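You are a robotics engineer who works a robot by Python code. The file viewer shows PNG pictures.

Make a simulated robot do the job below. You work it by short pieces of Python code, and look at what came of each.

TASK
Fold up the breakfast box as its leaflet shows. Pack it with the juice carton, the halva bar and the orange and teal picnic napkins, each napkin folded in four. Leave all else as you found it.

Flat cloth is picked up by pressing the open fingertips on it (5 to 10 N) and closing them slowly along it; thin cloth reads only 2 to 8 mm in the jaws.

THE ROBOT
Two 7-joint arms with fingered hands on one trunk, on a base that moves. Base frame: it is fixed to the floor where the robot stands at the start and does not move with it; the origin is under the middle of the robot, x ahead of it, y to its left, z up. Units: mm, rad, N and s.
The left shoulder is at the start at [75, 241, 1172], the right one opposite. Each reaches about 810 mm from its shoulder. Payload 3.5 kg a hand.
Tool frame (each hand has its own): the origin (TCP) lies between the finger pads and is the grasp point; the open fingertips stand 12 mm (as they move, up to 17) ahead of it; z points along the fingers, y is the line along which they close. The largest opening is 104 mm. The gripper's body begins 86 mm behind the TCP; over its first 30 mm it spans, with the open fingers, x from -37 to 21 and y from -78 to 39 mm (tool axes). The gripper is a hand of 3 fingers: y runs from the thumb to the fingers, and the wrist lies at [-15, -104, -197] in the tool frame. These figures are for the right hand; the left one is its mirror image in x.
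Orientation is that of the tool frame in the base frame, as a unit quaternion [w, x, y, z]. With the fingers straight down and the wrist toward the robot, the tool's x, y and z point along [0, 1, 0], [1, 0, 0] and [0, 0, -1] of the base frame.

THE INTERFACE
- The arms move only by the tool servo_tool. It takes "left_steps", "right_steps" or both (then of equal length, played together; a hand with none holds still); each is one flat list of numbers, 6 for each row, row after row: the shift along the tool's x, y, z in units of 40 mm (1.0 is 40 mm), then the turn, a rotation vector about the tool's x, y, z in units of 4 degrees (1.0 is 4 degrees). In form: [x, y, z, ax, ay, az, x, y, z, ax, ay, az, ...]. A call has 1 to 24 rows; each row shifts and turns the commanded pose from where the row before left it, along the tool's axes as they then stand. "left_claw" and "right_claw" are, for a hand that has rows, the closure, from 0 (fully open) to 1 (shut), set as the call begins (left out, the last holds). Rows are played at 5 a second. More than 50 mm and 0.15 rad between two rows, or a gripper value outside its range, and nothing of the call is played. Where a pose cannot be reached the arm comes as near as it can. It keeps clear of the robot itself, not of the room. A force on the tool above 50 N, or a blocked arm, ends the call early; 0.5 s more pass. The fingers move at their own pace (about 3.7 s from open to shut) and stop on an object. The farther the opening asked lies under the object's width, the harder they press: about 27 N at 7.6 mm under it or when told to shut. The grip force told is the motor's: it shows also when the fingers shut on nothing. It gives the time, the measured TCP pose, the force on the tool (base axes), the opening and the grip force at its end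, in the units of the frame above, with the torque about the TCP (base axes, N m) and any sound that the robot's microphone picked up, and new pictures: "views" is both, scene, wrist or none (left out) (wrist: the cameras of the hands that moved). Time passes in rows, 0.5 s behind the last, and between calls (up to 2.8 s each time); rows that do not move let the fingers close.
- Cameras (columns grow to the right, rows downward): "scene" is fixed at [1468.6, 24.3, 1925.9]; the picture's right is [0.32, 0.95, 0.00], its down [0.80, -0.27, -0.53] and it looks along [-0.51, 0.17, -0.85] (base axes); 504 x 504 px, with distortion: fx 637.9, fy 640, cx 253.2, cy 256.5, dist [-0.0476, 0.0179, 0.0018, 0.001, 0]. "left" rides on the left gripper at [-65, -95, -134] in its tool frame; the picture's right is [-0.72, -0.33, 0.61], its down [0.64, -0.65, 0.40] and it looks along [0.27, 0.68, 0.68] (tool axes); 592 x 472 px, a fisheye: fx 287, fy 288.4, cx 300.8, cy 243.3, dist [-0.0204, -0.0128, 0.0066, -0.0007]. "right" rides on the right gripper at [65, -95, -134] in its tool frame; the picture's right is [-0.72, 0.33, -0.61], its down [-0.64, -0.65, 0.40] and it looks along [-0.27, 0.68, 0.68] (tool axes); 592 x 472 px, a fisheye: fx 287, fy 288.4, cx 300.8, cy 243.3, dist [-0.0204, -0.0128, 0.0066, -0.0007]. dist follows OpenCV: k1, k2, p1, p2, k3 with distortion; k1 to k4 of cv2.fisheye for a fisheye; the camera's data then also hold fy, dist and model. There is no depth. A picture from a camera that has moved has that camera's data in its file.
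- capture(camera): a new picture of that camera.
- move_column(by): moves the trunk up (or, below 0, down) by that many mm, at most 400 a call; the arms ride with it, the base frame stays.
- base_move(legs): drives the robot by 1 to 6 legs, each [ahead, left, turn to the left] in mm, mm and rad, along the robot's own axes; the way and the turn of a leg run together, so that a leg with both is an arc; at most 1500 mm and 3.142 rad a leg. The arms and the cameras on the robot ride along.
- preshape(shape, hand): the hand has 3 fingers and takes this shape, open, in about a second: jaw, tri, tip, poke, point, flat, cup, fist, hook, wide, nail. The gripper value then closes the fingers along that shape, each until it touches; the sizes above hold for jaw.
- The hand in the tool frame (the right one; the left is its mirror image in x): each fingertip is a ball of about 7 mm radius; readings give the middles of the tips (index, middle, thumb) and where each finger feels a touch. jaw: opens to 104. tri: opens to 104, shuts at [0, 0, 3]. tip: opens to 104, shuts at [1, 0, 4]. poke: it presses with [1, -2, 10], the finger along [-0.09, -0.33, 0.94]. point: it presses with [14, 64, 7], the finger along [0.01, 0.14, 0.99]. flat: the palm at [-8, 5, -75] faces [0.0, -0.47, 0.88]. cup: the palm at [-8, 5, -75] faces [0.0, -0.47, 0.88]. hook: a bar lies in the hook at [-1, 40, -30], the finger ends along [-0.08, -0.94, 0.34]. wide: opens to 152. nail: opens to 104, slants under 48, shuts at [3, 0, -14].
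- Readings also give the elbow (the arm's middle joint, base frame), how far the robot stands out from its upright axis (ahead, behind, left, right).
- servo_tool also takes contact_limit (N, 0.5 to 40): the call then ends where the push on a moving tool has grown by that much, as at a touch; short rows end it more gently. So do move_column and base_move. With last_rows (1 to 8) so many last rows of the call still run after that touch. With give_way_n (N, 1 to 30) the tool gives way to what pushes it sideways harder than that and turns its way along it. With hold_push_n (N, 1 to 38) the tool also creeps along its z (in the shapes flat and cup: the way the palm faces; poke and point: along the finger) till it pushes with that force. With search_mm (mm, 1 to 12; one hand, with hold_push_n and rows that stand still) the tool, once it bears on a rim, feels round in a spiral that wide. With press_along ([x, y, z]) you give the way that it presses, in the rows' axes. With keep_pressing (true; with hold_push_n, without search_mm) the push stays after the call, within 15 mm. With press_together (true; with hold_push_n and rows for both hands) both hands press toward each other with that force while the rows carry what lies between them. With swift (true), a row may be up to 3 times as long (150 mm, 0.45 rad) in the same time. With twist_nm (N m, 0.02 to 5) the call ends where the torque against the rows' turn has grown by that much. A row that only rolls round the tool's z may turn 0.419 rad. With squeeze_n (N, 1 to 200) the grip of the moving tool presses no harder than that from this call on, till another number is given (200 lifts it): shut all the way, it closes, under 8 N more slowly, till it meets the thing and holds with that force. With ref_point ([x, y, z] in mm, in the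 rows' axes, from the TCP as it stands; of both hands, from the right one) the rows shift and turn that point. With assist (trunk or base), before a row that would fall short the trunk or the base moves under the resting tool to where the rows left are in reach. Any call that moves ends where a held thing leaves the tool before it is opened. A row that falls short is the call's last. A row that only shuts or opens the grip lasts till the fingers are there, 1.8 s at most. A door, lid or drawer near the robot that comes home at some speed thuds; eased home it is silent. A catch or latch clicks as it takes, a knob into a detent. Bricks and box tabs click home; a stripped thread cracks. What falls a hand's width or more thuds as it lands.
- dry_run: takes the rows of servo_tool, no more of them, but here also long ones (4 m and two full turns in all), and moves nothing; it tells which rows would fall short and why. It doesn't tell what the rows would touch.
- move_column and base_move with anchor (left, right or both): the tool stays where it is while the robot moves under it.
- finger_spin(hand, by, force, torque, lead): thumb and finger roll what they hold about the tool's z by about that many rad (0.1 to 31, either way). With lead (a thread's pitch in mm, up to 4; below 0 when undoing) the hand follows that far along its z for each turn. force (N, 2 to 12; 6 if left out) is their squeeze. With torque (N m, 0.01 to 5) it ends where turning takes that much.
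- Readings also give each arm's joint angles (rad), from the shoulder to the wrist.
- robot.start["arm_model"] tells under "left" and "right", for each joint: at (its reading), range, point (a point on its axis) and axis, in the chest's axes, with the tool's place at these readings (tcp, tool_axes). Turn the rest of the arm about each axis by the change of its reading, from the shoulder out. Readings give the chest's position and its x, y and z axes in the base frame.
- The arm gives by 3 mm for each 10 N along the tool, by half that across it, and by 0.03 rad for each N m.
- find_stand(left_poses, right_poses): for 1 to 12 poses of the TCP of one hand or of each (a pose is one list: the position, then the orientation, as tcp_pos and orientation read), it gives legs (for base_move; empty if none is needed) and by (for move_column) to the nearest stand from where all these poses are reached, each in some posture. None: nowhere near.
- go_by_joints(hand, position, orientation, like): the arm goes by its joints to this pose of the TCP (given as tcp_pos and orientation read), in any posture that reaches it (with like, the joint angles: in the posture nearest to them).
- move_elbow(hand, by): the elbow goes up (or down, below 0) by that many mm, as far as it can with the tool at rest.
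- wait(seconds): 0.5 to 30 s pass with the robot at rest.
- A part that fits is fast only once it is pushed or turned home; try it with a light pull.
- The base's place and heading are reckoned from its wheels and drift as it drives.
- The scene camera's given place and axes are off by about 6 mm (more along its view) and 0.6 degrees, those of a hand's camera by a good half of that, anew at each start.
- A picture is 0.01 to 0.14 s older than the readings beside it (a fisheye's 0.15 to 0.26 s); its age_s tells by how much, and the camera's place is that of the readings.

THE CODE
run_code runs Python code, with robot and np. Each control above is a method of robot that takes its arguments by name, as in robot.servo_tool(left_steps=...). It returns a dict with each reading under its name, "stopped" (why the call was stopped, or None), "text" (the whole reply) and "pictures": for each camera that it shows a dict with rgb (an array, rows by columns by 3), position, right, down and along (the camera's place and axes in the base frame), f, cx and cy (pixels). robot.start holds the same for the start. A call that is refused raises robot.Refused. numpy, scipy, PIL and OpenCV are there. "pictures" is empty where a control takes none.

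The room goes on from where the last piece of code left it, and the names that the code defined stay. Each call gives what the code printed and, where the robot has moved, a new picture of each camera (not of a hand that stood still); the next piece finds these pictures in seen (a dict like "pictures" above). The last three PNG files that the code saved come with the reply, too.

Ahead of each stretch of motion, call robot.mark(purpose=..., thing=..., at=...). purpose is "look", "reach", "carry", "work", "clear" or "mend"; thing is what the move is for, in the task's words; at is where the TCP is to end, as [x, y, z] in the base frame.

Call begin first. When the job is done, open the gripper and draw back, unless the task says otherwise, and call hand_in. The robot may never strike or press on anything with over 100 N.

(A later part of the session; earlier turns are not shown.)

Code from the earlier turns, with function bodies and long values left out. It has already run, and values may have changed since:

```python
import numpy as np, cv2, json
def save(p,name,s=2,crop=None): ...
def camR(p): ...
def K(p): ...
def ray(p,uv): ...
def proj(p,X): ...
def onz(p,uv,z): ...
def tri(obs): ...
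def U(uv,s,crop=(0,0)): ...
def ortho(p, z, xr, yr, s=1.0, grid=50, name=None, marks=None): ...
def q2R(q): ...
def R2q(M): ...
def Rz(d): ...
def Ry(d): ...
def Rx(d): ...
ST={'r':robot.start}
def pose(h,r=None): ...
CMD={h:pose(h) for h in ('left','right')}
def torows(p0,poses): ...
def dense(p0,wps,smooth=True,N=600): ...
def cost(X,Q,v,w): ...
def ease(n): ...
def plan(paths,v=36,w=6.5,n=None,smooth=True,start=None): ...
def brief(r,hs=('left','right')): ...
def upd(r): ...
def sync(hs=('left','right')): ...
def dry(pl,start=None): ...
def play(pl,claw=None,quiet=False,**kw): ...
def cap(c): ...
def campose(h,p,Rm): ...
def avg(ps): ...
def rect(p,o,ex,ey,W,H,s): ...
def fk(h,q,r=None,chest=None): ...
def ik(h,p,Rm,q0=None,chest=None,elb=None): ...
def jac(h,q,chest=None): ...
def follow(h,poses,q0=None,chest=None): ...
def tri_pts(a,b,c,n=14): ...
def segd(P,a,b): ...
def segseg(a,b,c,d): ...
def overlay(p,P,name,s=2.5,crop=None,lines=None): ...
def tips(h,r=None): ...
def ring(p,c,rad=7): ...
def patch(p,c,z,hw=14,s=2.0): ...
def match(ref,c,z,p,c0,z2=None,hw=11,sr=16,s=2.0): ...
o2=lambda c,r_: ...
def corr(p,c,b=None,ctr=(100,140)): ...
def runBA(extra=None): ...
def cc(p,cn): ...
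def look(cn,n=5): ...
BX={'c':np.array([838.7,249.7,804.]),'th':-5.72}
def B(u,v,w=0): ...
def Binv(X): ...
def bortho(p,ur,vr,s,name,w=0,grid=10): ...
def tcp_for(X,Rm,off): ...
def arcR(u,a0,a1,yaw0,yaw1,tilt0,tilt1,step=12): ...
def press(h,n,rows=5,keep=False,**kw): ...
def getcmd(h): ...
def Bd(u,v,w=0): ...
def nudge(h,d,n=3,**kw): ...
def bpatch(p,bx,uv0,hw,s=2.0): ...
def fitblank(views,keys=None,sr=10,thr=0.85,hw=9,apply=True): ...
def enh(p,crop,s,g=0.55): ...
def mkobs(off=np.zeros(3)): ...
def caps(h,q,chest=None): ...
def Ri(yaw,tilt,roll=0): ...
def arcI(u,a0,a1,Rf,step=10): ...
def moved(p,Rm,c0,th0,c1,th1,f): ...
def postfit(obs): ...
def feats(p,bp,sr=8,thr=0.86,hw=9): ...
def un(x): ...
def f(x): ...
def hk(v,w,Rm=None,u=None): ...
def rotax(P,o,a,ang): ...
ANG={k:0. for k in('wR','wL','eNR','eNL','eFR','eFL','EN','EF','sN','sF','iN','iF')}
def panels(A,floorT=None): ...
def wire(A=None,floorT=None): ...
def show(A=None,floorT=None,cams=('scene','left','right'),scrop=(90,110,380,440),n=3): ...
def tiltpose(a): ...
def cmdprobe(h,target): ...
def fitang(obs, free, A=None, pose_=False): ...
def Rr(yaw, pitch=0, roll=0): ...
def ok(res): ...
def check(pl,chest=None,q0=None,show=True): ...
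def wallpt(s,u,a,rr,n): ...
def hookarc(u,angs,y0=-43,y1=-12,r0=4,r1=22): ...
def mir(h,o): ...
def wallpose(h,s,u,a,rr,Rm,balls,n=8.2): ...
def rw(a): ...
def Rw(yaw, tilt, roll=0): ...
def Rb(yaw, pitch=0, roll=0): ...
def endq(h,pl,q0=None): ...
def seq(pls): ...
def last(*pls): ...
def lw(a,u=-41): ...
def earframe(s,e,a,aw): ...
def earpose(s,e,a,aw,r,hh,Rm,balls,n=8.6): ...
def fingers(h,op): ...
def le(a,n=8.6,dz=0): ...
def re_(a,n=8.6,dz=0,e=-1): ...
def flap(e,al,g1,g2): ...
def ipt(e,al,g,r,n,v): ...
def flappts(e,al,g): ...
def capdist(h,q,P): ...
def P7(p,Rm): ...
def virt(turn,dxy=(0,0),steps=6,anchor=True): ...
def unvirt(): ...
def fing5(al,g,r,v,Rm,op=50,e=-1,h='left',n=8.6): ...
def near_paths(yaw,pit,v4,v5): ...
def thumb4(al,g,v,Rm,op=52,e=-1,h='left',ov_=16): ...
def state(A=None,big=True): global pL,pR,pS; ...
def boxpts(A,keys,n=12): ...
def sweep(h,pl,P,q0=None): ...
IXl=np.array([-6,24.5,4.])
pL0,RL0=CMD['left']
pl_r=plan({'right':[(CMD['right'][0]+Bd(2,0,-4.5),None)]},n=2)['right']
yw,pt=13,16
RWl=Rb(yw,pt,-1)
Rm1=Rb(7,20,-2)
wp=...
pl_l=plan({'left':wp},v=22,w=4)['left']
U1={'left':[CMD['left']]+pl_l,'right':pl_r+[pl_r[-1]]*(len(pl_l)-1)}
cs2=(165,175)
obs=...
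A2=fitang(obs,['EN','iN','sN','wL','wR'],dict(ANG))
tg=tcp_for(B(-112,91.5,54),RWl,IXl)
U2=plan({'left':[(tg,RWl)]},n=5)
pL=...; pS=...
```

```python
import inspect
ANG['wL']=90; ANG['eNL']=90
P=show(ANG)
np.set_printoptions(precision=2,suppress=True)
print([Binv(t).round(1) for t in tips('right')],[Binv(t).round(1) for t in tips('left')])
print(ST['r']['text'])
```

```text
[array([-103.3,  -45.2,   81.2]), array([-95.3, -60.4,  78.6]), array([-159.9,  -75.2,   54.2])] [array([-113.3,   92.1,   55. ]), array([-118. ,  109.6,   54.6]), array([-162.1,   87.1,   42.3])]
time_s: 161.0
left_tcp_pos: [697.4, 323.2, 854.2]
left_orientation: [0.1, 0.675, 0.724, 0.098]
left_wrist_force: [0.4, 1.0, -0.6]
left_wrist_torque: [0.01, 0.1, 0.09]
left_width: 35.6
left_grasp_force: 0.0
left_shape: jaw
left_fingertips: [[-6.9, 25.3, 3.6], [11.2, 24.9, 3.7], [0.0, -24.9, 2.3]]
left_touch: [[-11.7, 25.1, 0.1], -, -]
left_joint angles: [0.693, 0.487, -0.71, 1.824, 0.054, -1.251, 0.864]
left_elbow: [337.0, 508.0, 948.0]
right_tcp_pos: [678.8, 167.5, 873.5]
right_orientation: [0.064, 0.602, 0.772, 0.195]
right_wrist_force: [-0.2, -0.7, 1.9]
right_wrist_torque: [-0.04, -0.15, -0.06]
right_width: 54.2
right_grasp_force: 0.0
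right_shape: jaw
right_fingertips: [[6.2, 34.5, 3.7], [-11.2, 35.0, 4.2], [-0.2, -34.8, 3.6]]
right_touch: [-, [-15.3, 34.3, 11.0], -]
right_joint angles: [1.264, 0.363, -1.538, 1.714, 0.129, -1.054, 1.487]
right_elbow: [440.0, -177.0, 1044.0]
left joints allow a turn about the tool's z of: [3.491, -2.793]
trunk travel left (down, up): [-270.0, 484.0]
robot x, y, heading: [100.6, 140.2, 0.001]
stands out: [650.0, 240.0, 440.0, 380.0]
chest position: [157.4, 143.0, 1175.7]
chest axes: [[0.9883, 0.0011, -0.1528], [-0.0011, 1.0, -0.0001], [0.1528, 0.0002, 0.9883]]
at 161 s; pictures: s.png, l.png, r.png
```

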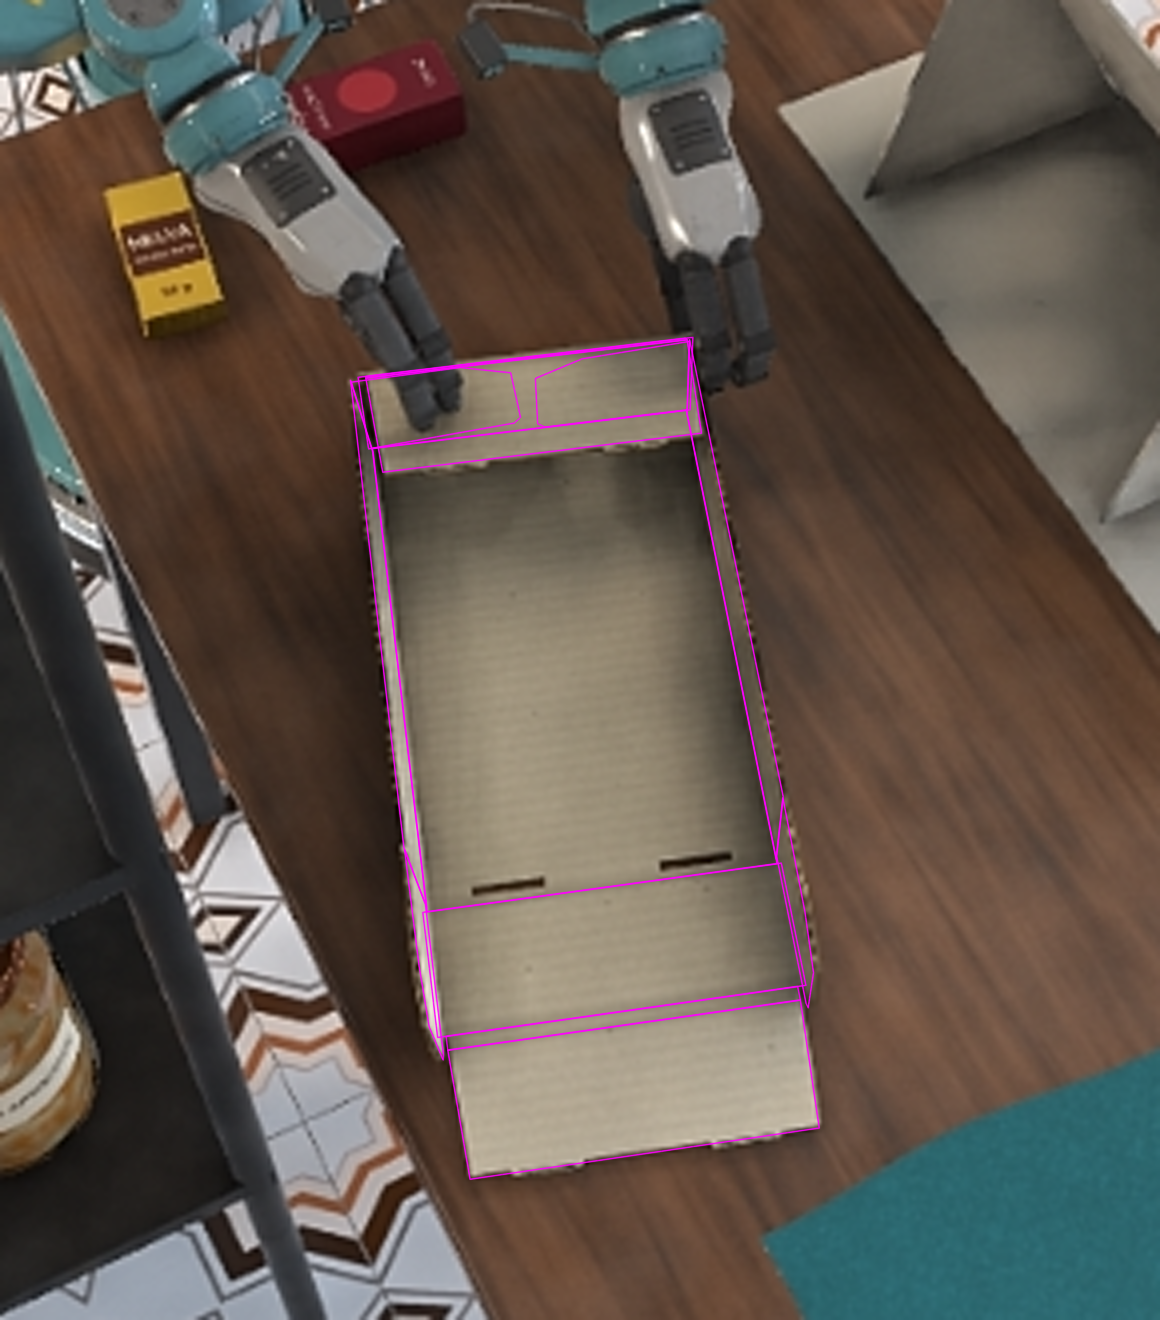

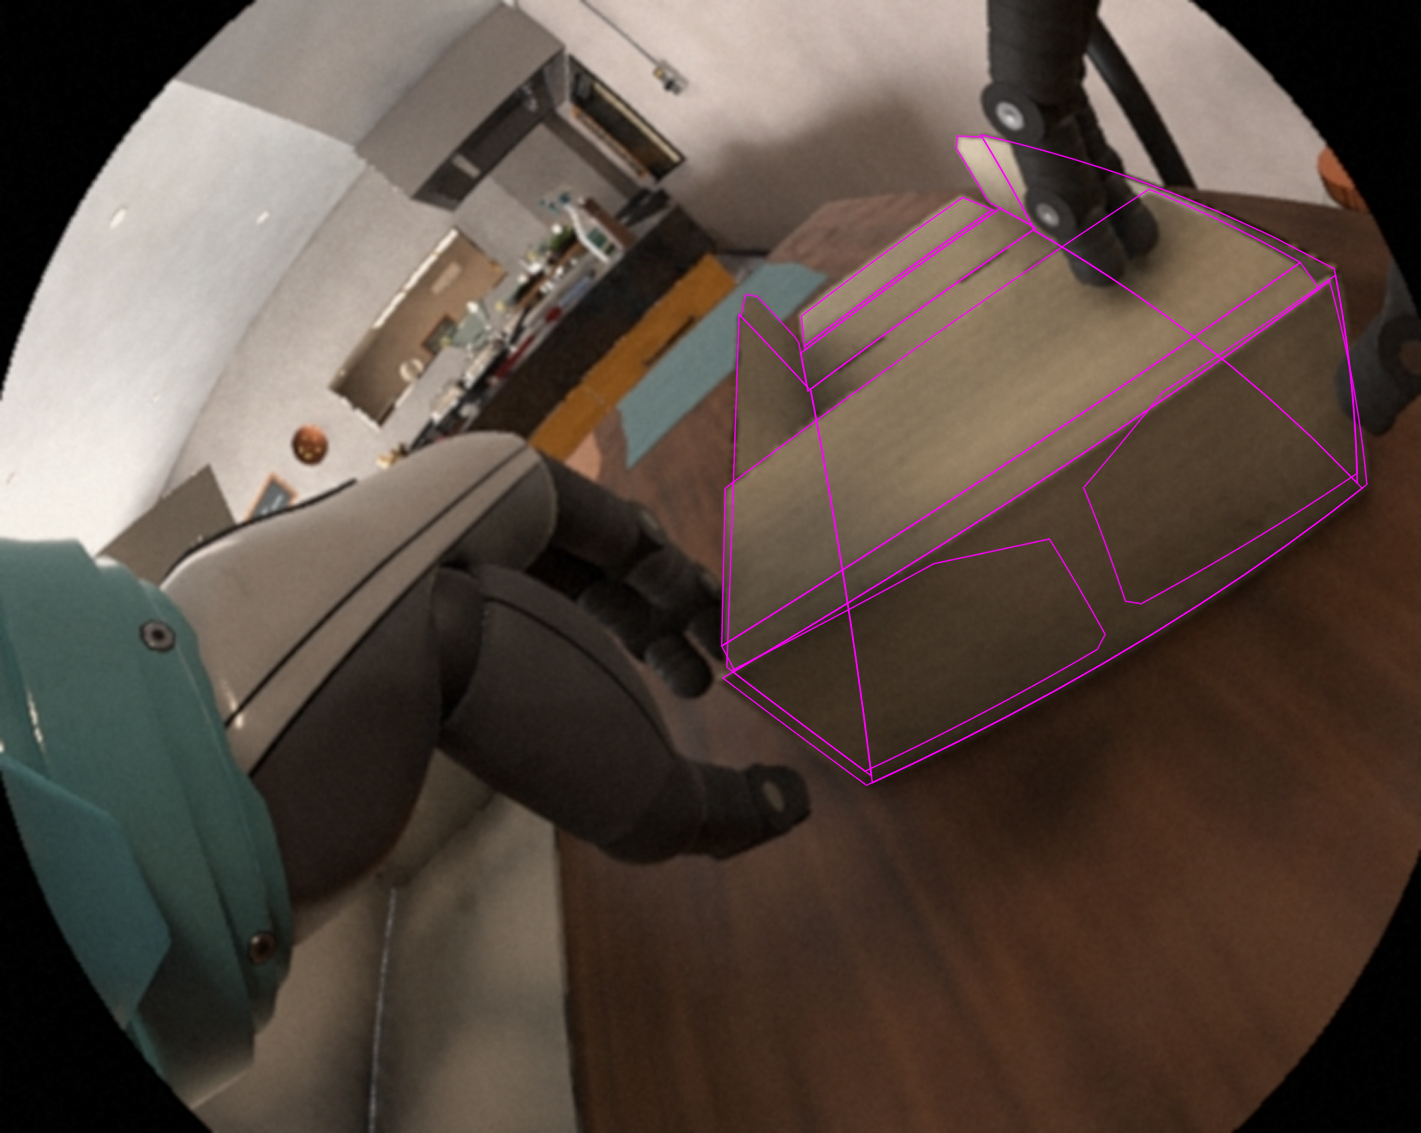

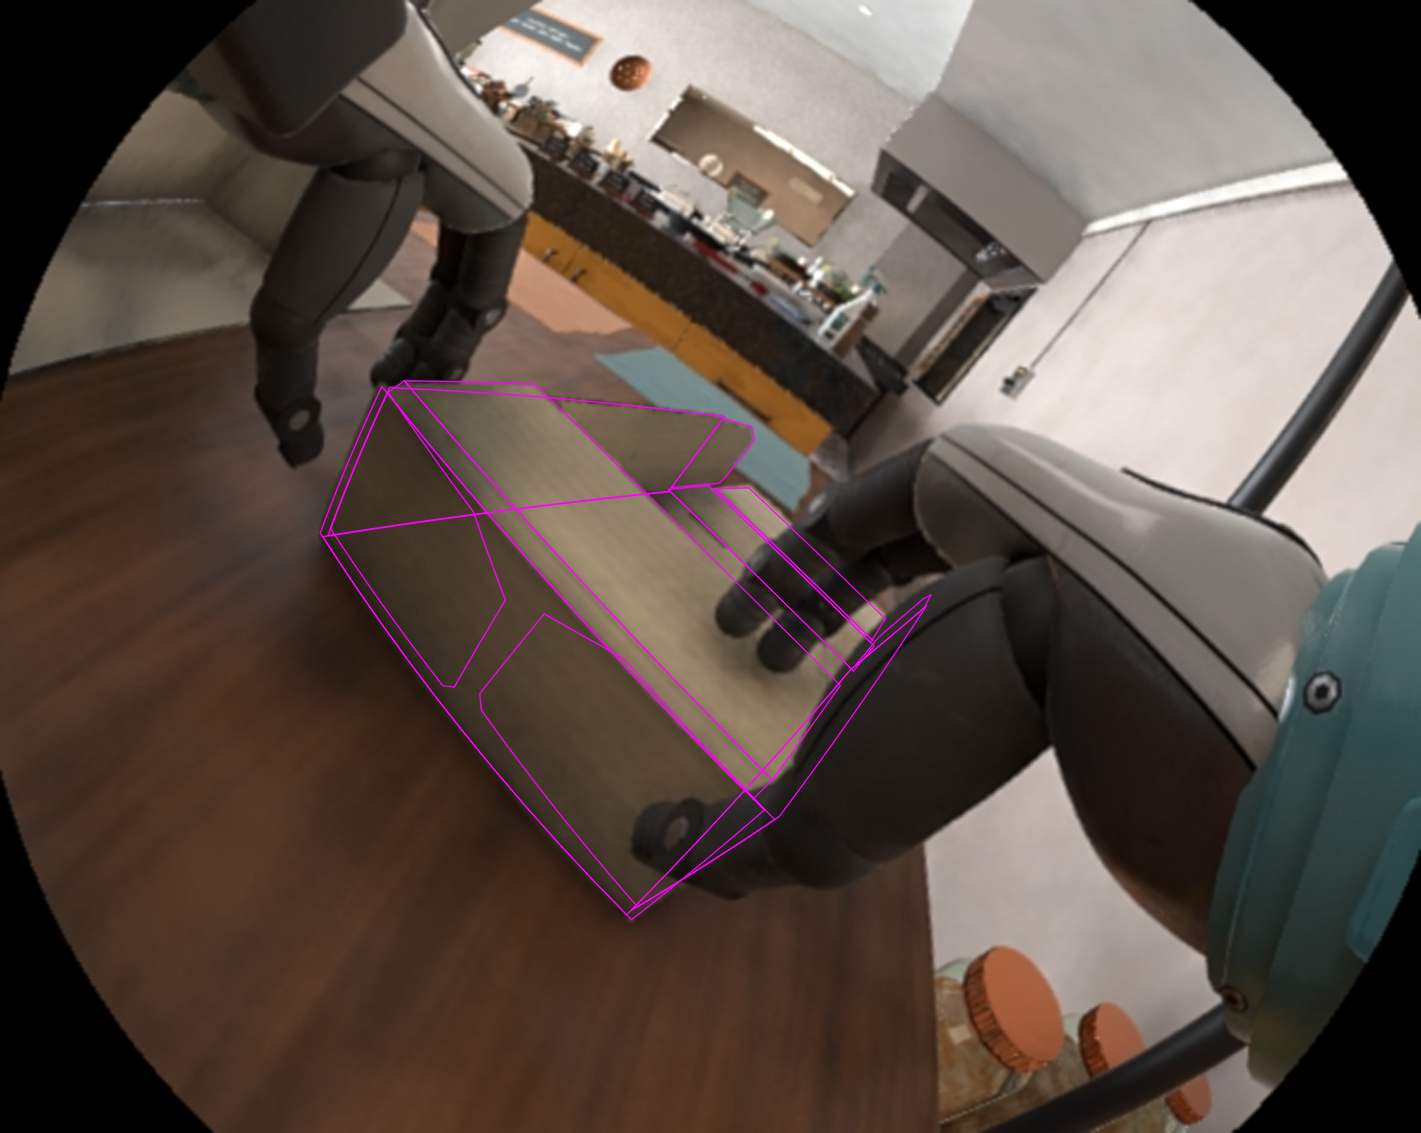

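```python
def tipsat(p,Rm,op,h='right'):
    return [Binv(p+Rm@np.array(mir(h,o))).round(1) for o in ([6,7.5+op/2,4],[-11,7.5+op/2,4],[0,-8-op/2,3])]
steps=[(88,37,-52,Rb(26,22,8),54),(108,37,-50,Rb(18,17,8),46),(128,37,-48,Rb(11,12,8),38),(148,37,-46,Rb(6,7,7),26),(165,37,-45,Rb(3,4,6),16)]
for g,r_,v,Rm,op in steps:
    p,_=fing5(90.5,g,r_,v,Rm,op,-1,'right'); print(g,op,p.round(1),tipsat(p,Rm,op))
pls=[];st=dict(CMD)
for g,r_,v,Rm,op in steps[1:]:
    pl=plan({'right':[fing5(90.5,g,r_,v,Rm,op,-1,'right')]},v=12,w=4,start=st); pls.append(pl); st=dict(st); st['right']=pl['right'][-1]
seq(pls); print(seq.good)
```

```text
88 54 [682.5 167.4 872.2] [array([-99.6, -44.4,  79.3]), array([-92.2, -59.6,  77. ]), array([-156.7,  -75. ,   53.6])]
108 46 [687.4 173.6 862.2] [array([-96.6, -42. ,  65.3]), array([-91.4, -58. ,  62.9]), array([-151.7,  -63.7,   47.6])]
128 38 [688.6 179.4 851.9] [array([-98.5, -39.7,  51.5]), array([-95.3, -56.3,  49.1]), array([-149.2,  -54.2,   40.6])]
148 26 [687.9 184.1 843. ] [array([-105. ,  -37.6,   39.4]), array([-103.2,  -54.4,   37.4]), array([-145.5,  -47.4,   34.7])]
165 16 [684.6 187.  836.7] [array([-113.4,  -36.6,   31.7]), array([-112.6,  -53.4,   29.9]), array([-144.6,  -44. ,   29.9])]
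right n 3 err 0.0 {'stand': (265, 'cam', 2), 'shelf': (142, 'fore', 2), 'table': (146, 'wr', 2)} el [ 446.75 -148.95 1043.71] q [1.27, 0.27, -1.52, 1.6, 0.22, -1.15, 1.5] margin 0.67
 arms apart (0, 'cam', 'cam', 2)
right n 3 err 0.0 {'stand': (245, 'cam', 2), 'shelf': (142, 'fore', 0), 'table': (143, 'wr', 2)} el [ 449.69 -123.96 1042.33] q [1.27, 0.18, -1.49, 1.5, 0.29, -1.24, 1.52] margin 0.58
 arms apart (-21, 'cam', 'cam', 2)
right n 2 err 0.0 {'stand': (230, 'cam', 1), 'shelf': (144, 'fore', 0), 'table': (142, 'wr', 1)} el [ 451.57 -102.5  1043.7 ] q [1.27, 0.11, -1.47, 1.4, 0.37, -1.3, 1.51] margin 0.51
 arms apart (-24, 'cam', 'cam', 0)
right n 2 err 0.0 {'stand': (220, 'cam', 1), 'shelf': (146, 'fore', 0), 'table': (140, 'wr', 1)} el [ 451.64  -89.31 1044.  ] q [1.27, 0.07, -1.46, 1.34, 0.42, -1.34, 1.5] margin 0.47
 arms apart (-23, 'cam', 'cam', 0)
False
at 161 s; pictures: none, as the robot has not moved
```

```python
steps=[(108,37,-52,Rb(23,17,13),47),(130,37,-52,Rb(19,12,17),38)]
for g,r_,v,Rm,op in steps:
    p,_=fing5(90.5,g,r_,v,Rm,op,-1,'right'); print(g,op,p.round(1),tipsat(p,Rm,op))
pls=[];st=dict(CMD)
for g,r_,v,Rm,op in steps:
    pl=plan({'right':[fing5(90.5,g,r_,v,Rm,op,-1,'right')]},v=10,w=4,start=st); pls.append(pl); st=dict(st); st['right']=pl['right'][-1]
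seq(pls); print(seq.good)
```

```text
108 47 [686.7 169.3 862.3] [array([-97.3, -44.4,  66. ]), array([-90.8, -59.6,  62.2]), array([-151.8,  -69.6,   47.8])]
130 38 [687.3 172.  851. ] [array([-100.1,  -44.3,   51.5]), array([-94.8, -59.7,  46.5]), array([-148.9,  -64. ,   40. ])]
right n 2 err 0.0 {'stand': (291, 'cam', 0), 'shelf': (129, 'fore', 1), 'table': (143, 'wr', 1)} el [ 441.35 -173.61 1044.76] q [1.27, 0.35, -1.51, 1.63, 0.26, -0.98, 1.48] margin 0.75
 arms apart (26, 'cam', 'cam', 1)
right n 2 err 0.0 {'stand': (290, 'cam', 1), 'shelf': (122, 'fore', 1), 'table': (136, 'wr', 1)} el [ 441.55 -167.83 1041.9 ] q [1.26, 0.33, -1.49, 1.57, 0.36, -0.97, 1.49] margin 0.73
 arms apart (23, 'cam', 'cam', 1)
True
at 161 s; pictures: none, as the robot has not moved
```

```python
robot.mark(purpose='work',thing='breakfast box: roll the near inner wall over the ears',at=pls[-1]['right'][-1][0].round().tolist())
for pl,(g,r_,v,Rm,op) in zip(pls,steps):
    r=play(pl,claw={'right':1-op/104},contact_limit=9)
    print([Binv(t).round(1) for t in tips('right')])
    if r['stopped']: break
ANG.update(sN=65,iN=65)
P=show(ANG)
```

```text
t=162.2 stopped=None
 left p=[697.6 323.  854.7] err=[-0.71 -0.04  0.91]/0.5deg F=[0.7, 0.4, -0.1] w=34.4 g=0.0 el=[337.0, 508.0, 948.0]
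 right p=[687.4 169.3 861.8] err=[ 0.71 -0.02 -0.54]/0.3deg F=[-0.2, -0.1, 1.9] w=47.4 g=0.1 el=[441.0, -173.0, 1043.0]
  * left_touch: [[-13.3, 26.2, 0.3], None, None]
  * right_touch: [None, [-14.7, 30.7, 11.5], None]
  * right joints allow a turn about the tool's z of: [2.094, -2.094]
[array([-96.6, -44.7,  65.5]), array([-90.3, -59.4,  61.3]), array([-152.9,  -70.7,   46.1])]
t=163.2 stopped=None
 left p=[697.4 323.  854.8] err=[-0.91 -0.04  1.01]/0.5deg F=[0.4, 0.4, 0.3] w=33.5 g=0.2 el=[337.0, 508.0, 948.0]
 right p=[688.1 172.2 852.5] err=[0.83 0.24 1.49]/0.5deg F=[0.0, -0.8, 5.1] w=41.9 g=5.2 el=[440.0, -168.1, 1039.0]
  * left_touch: [[-13.3, 25.1, 0.2], None, None]
  * right_touch: [[5.7, 21.2, 7.7], [-14.9, 28.7, 11.6], None]
  * right joints allow a turn about the tool's z of: [1.745, -1.92]
[array([-99.9, -43.7,  53. ]), array([-90.5, -58.6,  49.9]), array([-146.7,  -63.3,   42.7])]
at 163 s; pictures: scene, right, s.png, l.png, r.png
```

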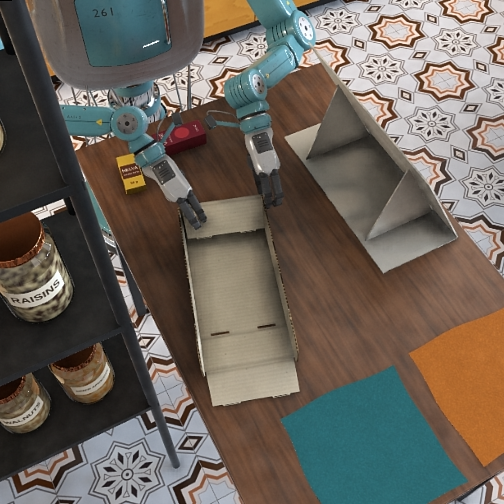

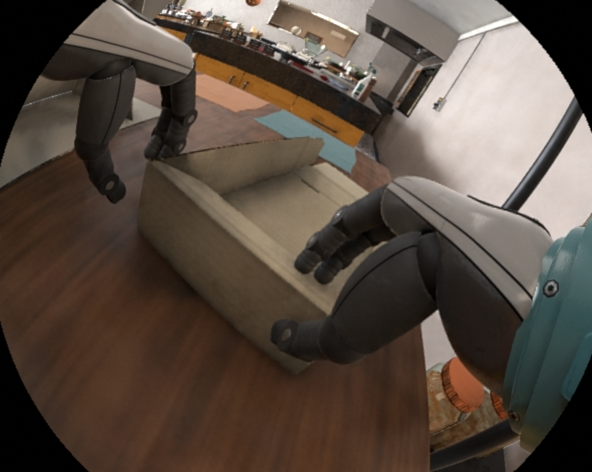

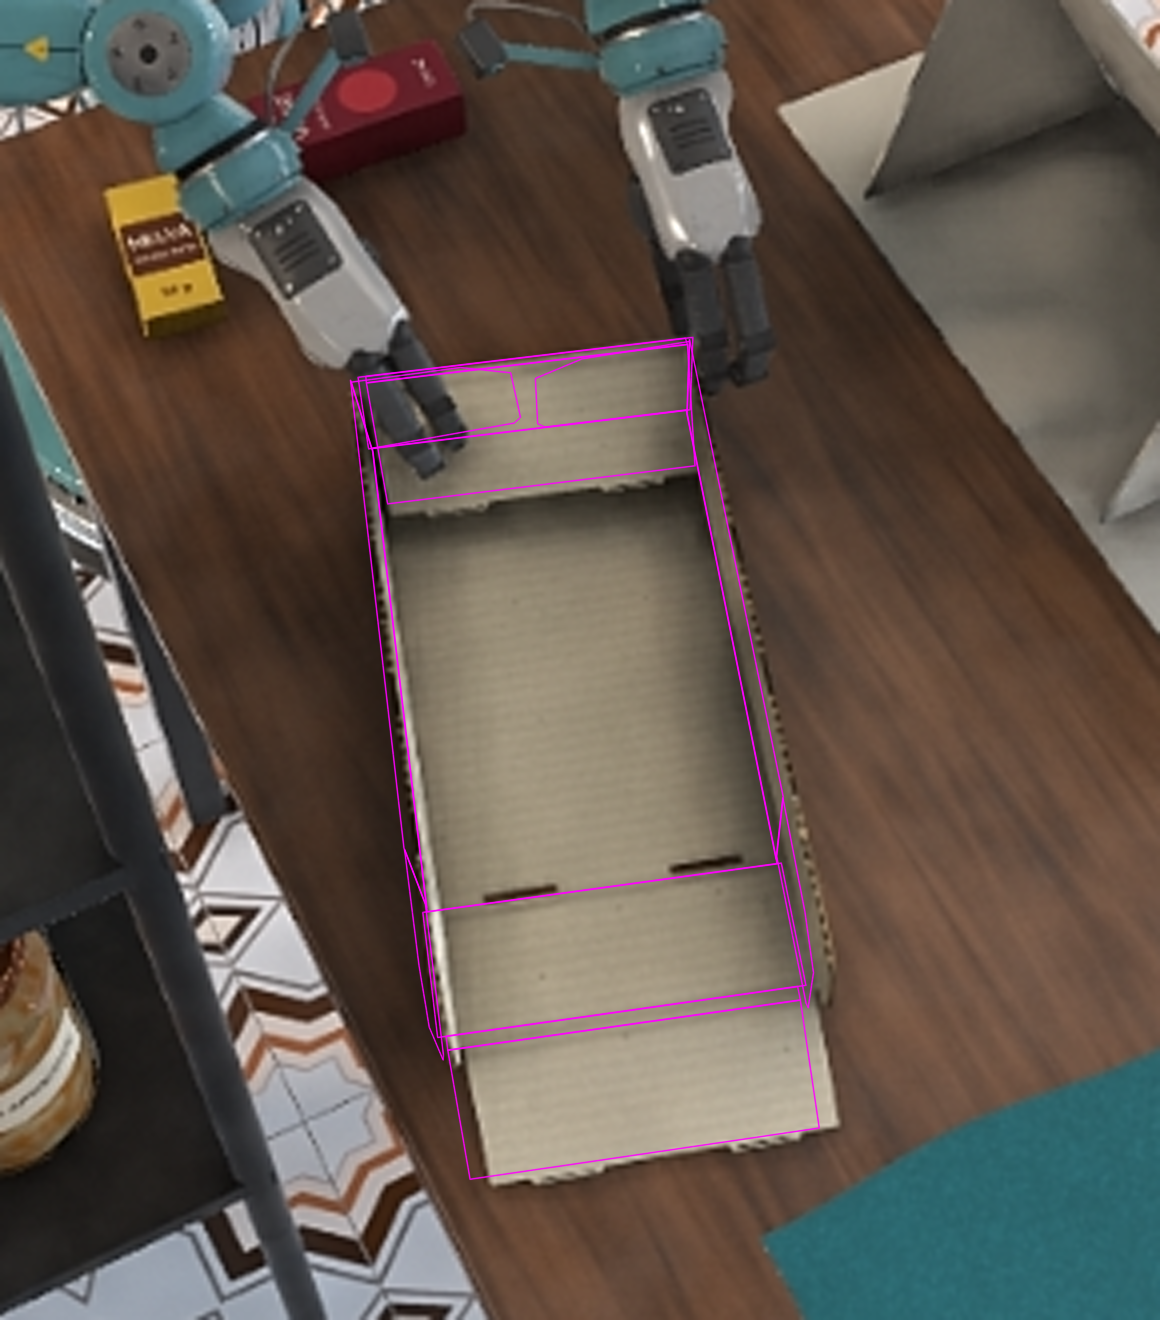

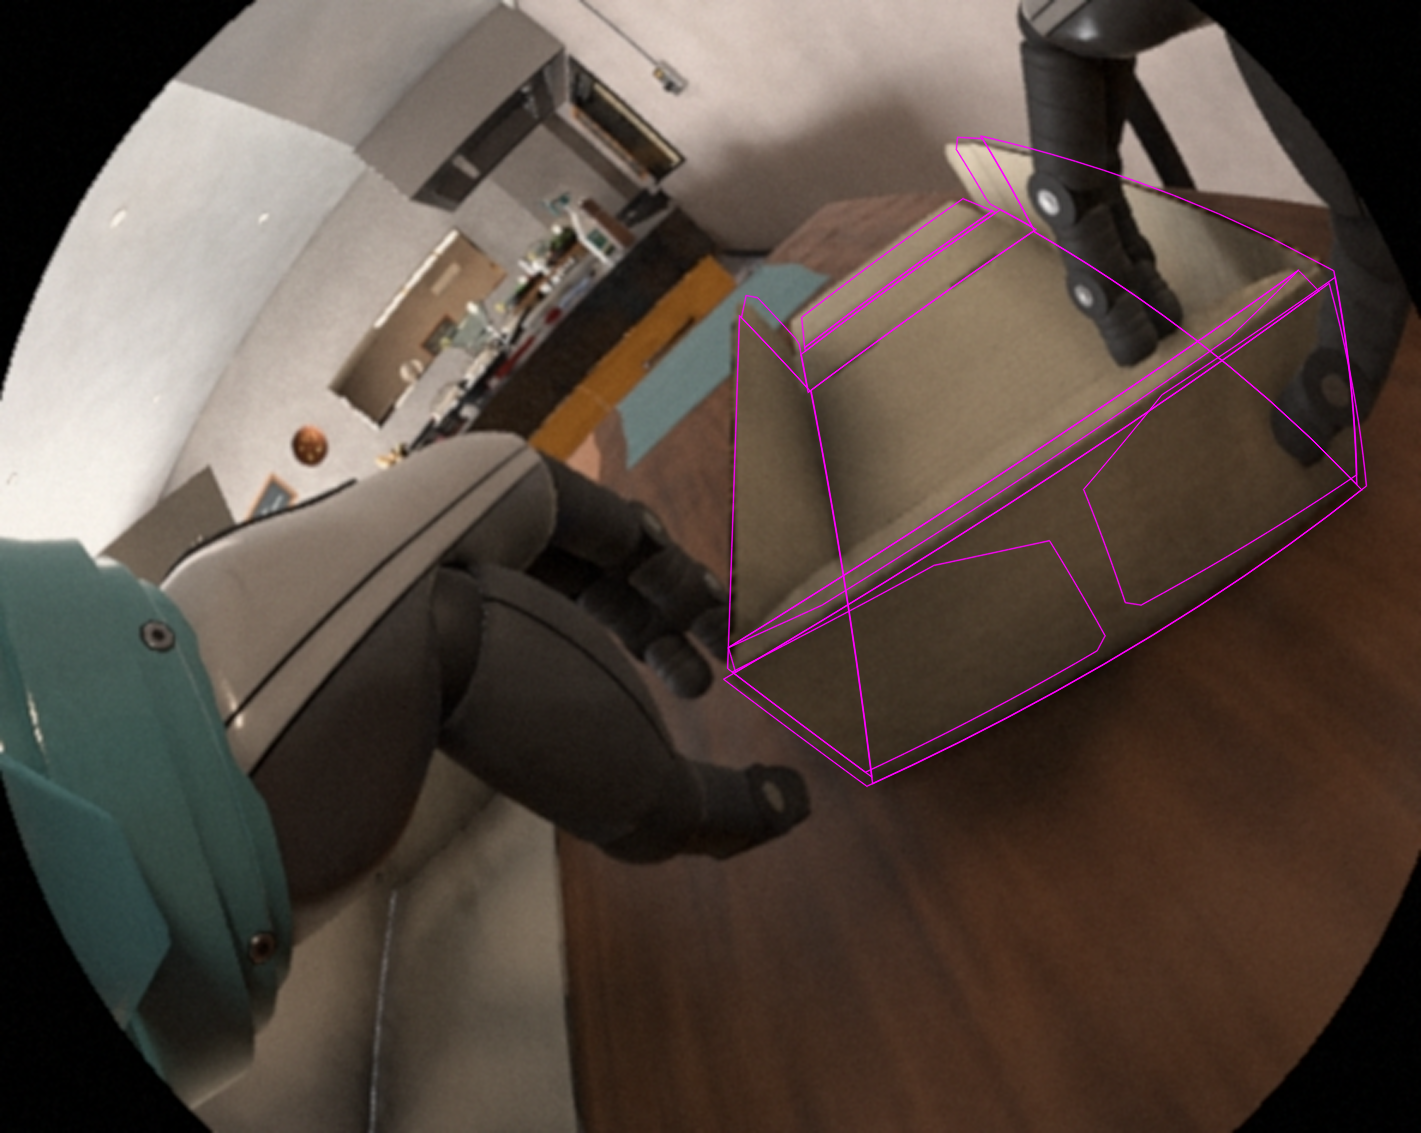

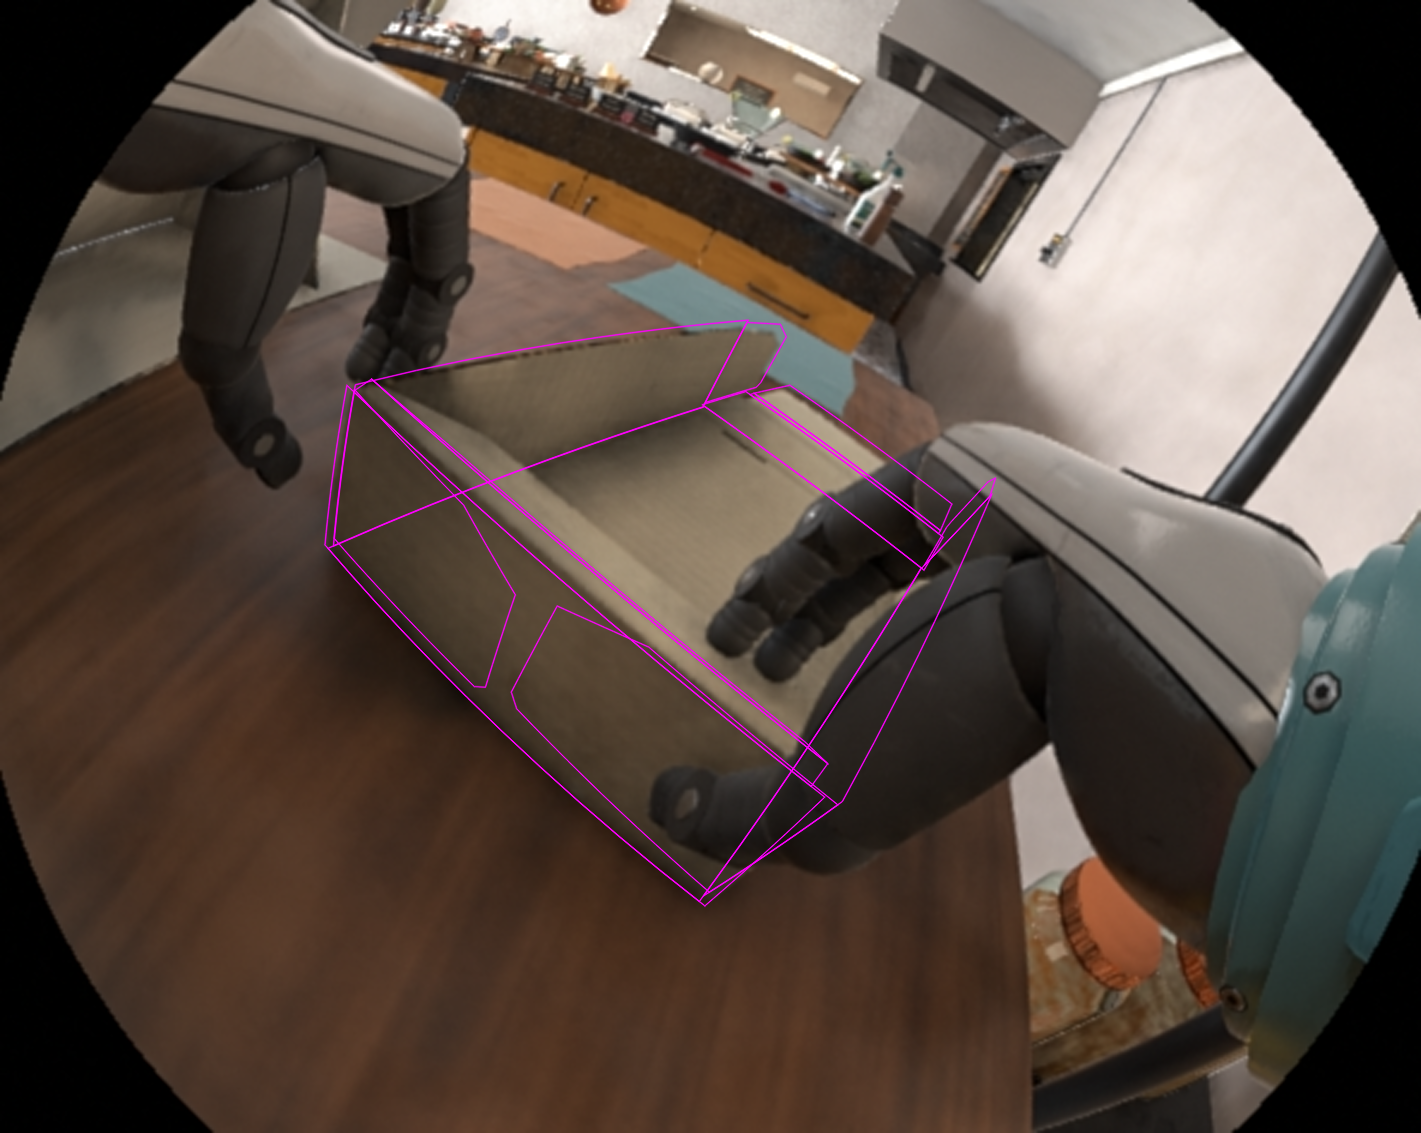

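```python
pS=look('scene',3); pL=look('left',3); pR=look('right',3)
fitblank([pS],keys=['sFL0','sFL1','sFR0','sFR1','cFL','cFR','iFL','iFR'],sr=14)
print(BX)
overlay(pS,None,'s.png',9,(165,185,285,255),wire(ANG))
print([Binv(t).round(1) for t in tips('right')],[Binv(t).round(1) for t in tips('left')])
```

```text
fit n=6 [822.87, 210.08, -8.6] med res 0.12
{'c': array([822.87, 210.08, 802.8 ]), 'th': np.float64(-8.595352991374737)}
[array([-104.3,  -44.2,   53. ]), array([-95.2, -59.3,  49.9]), array([-151.5,  -62.8,   42.7])] [array([-116.3,   92.5,   55.3]), array([-119. ,  109.3,   55.3]), array([-163.6,   87.8,   42.9])]
at 163 s; pictures: s.png
```

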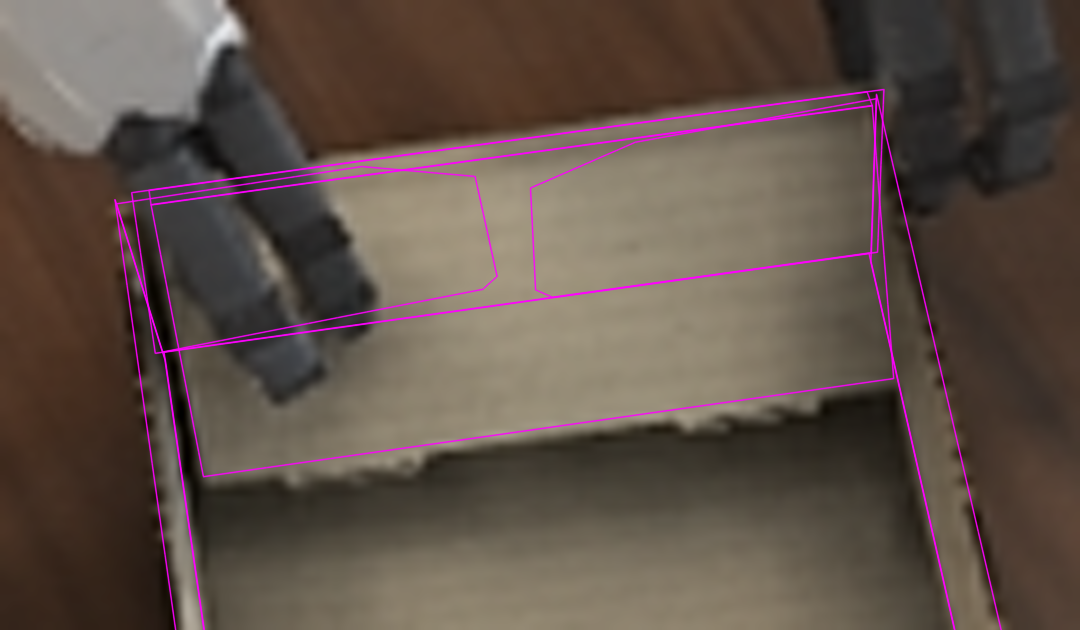

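```python
steps=[(150,36,-52,Rb(14,8,18),29)]
for g,r_,v,Rm,op in steps:
    p,_=fing5(90,g,r_,v,Rm,op,-1,'right',n=9.5); print(g,op,p.round(1),tipsat(p,Rm,op))
pl=plan({'right':[(p,Rm)]},v=8,w=4); seq([pl]); print(seq.good)
```

```text
150 29 [688.7 174.4 843.4] [array([-107.1,  -44.2,   41.6]), array([-103.2,  -59.8,   36.4]), array([-149. ,  -58.8,   34.8])]
right n 2 err 0.0 {'stand': (283, 'cam', 1), 'shelf': (119, 'fore', 1), 'table': (133, 'wr', 1)} el [ 442.7  -157.82 1039.9 ] q [1.25, 0.3, -1.46, 1.51, 0.42, -0.99, 1.48] margin 0.70
 arms apart (19, 'cam', 'cam', 1)
True
at 163 s; pictures: none, as the robot has not moved
```

```python
robot.mark(purpose='work',thing='breakfast box: roll the near inner wall over the ears',at=p.round().tolist())
r=play(pl,claw={'right':1-29/104},contact_limit=10)
print([Binv(t).round(1) for t in tips('right')])
ANG.update(sN=74,iN=74,EN=90)
pS=look('scene',3); pL=look('left',3); pR=look('right',3)
fitblank([pS],keys=['sFL0','sFL1','sFR0','sFR1','cFL','cFR','iFL','iFR'],sr=14)
print([Binv(t).round(1) for t in tips('right')])
overlay(pS,None,'s.png',9,(165,185,285,255),wire(ANG)); overlay(pL,None,'l.png',3.5,(280,40,592,340),wire(ANG)); overlay(pR,None,'r.png',3.5,(100,110,440,400),wire(ANG))
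```

```text
t=164.2 stopped=None
 left p=[697.3 322.8 854.6] err=[-1.01 -0.24  0.81]/0.4deg F=[0.3, 0.1, 0.0] w=35.0 g=0.0 el=[337.0, 508.0, 948.0]
 right p=[690.  174.7 844.2] err=[1.27 0.34 0.79]/0.5deg F=[0.4, -1.1, 5.1] w=41.9 g=4.9 el=[443.0, -158.0, 1039.0]
  * left_touch: [[-11.3, 24.9, -0.1], None, None]
  * right_touch: [[6.0, 23.0, 7.5], [-11.6, 25.1, 7.4], None]
  * right joints allow a turn about the tool's z of: [1.571, -1.745]
[array([-101. ,  -42.3,   44.2]), array([-93.9, -57.9,  39.3]), array([-150.7,  -59. ,   36.2])]
fit n=6 [822.87, 210.07, -8.59] med res 0.00
[array([-101. ,  -42.3,   44.2]), array([-93.9, -57.9,  39.3]), array([-150.7,  -59. ,   36.2])]
at 169 s; pictures: scene, right, s.png, l.png, r.png
```

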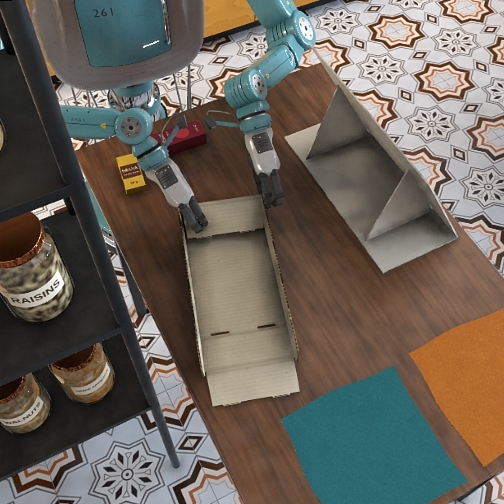

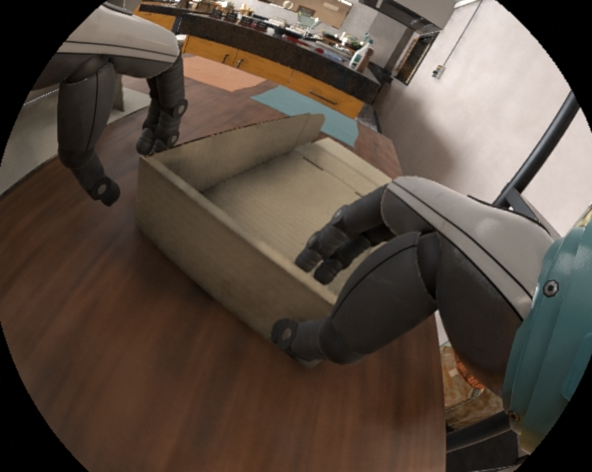

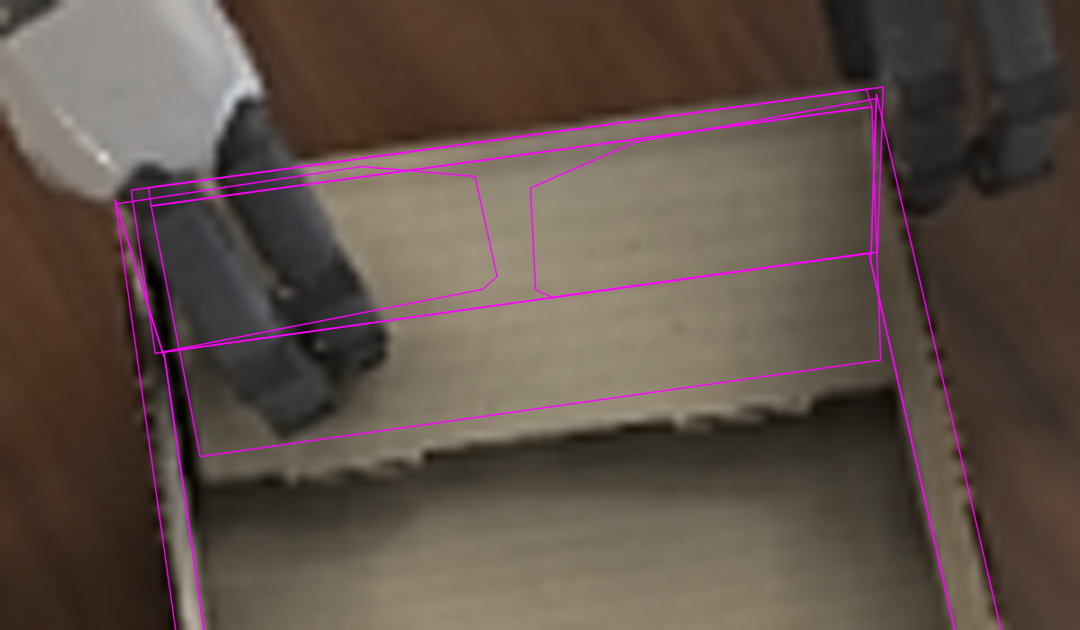

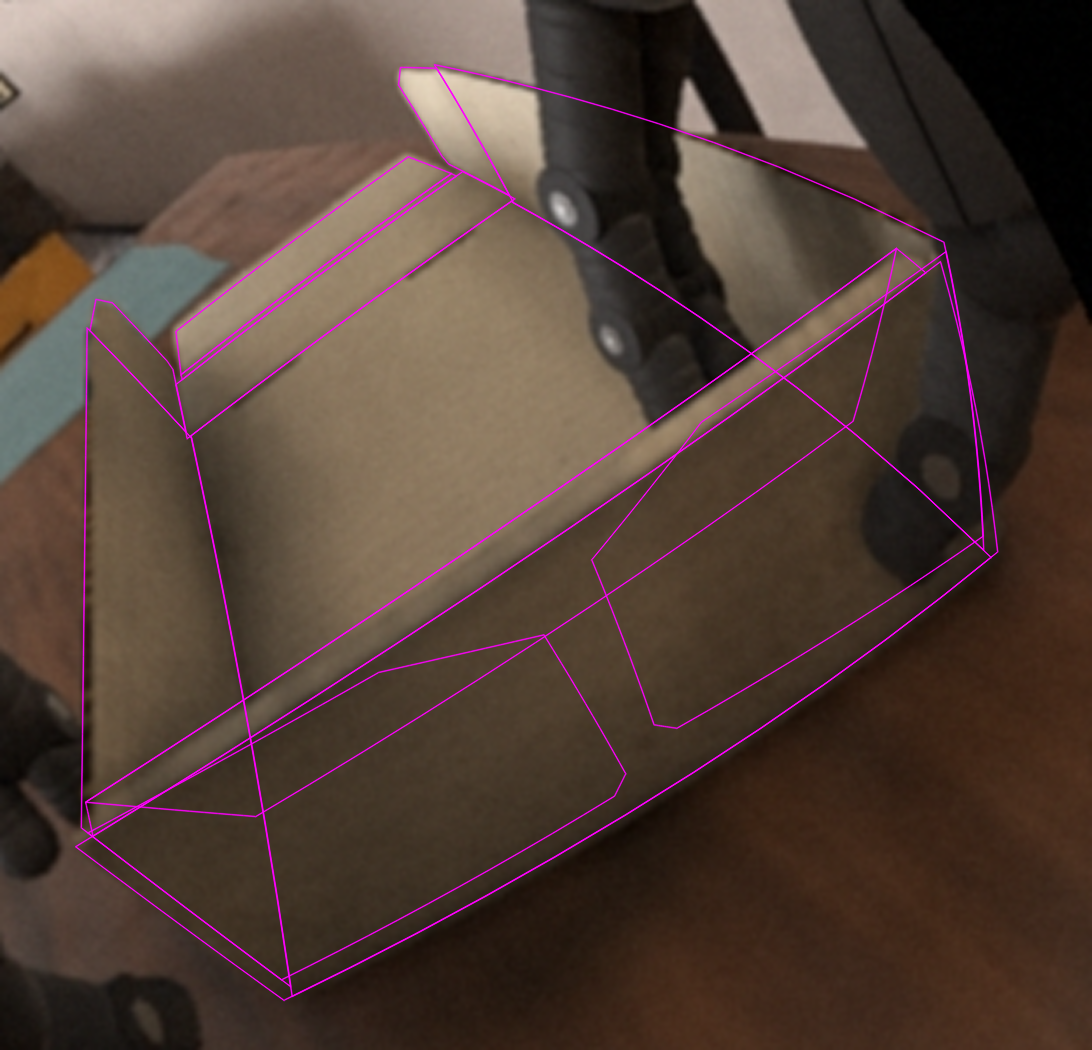

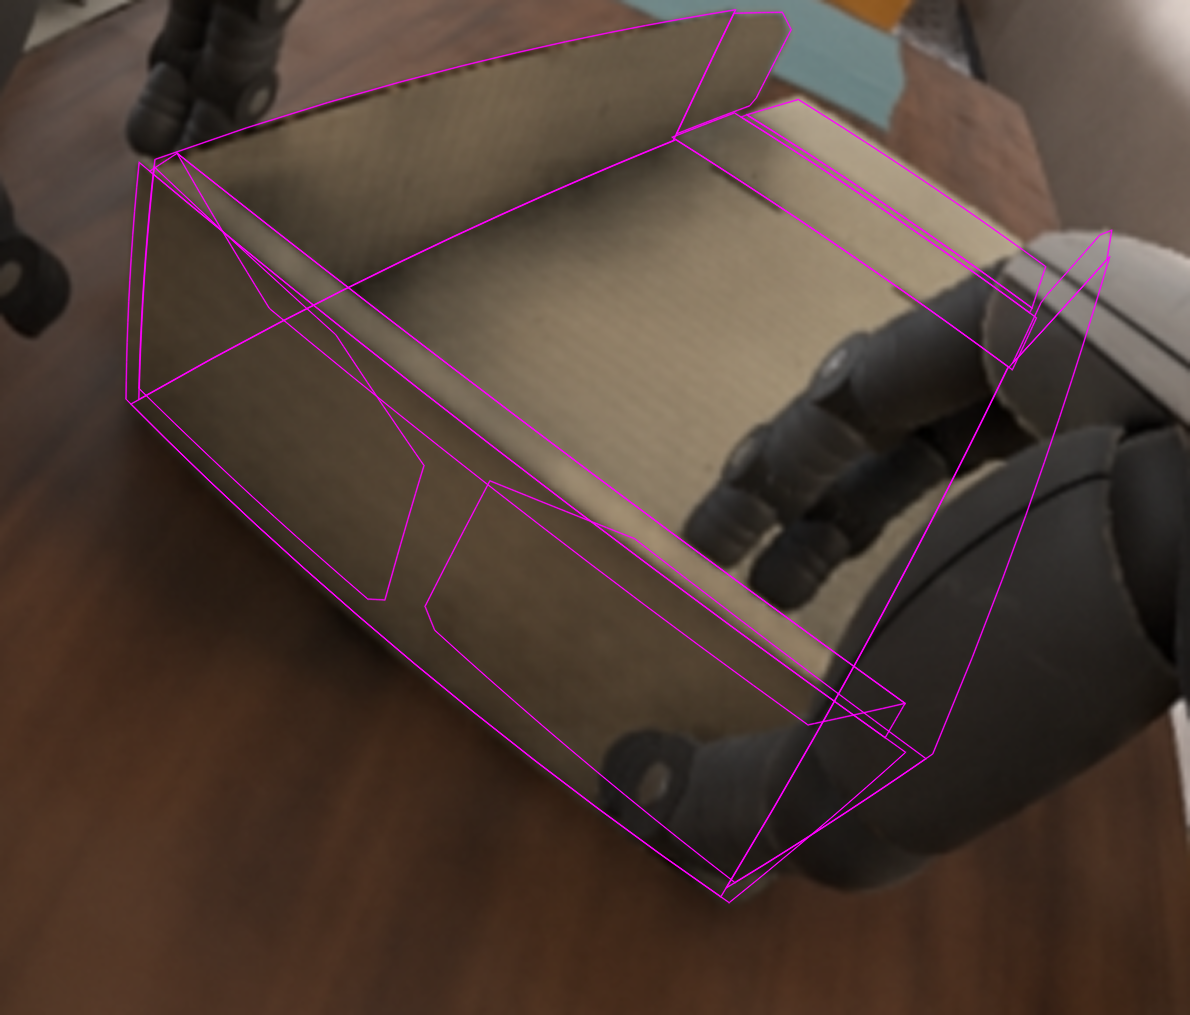

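```python
c=robot.capture(camera='right'); print(c.keys() if isinstance(c,dict) else type(c)); print(c.get('text'))
print(ST['r']['text'])
```

```text
dict_keys(['stopped', 'text', 'taken', 'pictures'])
taken
time_s: 164.2
left_tcp_pos: [697.3, 322.8, 854.6]
left_orientation: [0.1, 0.676, 0.723, 0.099]
left_wrist_force: [0.3, 0.1, 0.0]
left_wrist_torque: [0.0, 0.04, 0.05]
left_width: 35.0
left_grasp_force: 0.0
left_shape: jaw
left_fingertips: [[-5.8, 23.9, 3.6], [11.2, 24.9, 3.7], [0.0, -24.9, 2.3]]
left_touch: [[-11.3, 24.9, -0.1], -, -]
left_joint angles: [0.693, 0.487, -0.71, 1.824, 0.054, -1.25, 0.864]
left_elbow: [337.0, 508.0, 948.0]
right_tcp_pos: [690.0, 174.7, 844.2]
right_orientation: [-0.069, 0.671, 0.721, 0.16]
right_wrist_force: [0.4, -1.1, 5.1]
right_wrist_torque: [0.06, -0.13, 0.0]
right_width: 41.9
right_grasp_force: 4.9
right_shape: jaw
right_fingertips: [[6.6, 27.2, 3.2], [-10.9, 30.4, 3.1], [0.2, -25.4, 1.9]]
right_touch: [[6.0, 23.0, 7.5], [-11.6, 25.1, 7.4], -]
right_joint angles: [1.244, 0.295, -1.456, 1.513, 0.414, -0.988, 1.484]
right_elbow: [443.0, -158.0, 1039.0]
right joints allow a turn about the tool's z of: [1.571, -1.745]
trunk travel left (down, up): [-270.0, 484.0]
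robot x, y, heading: [100.6, 140.2, 0.001]
stands out: [650.0, 240.0, 440.0, 360.0]
chest position: [157.2, 142.8, 1175.8]
chest axes: [[0.9883, 0.0012, -0.1525], [-0.0012, 1.0, 0.0001], [0.1525, 0.0001, 0.9883]]
at 171 s; pictures: none, as the robot has not moved
```

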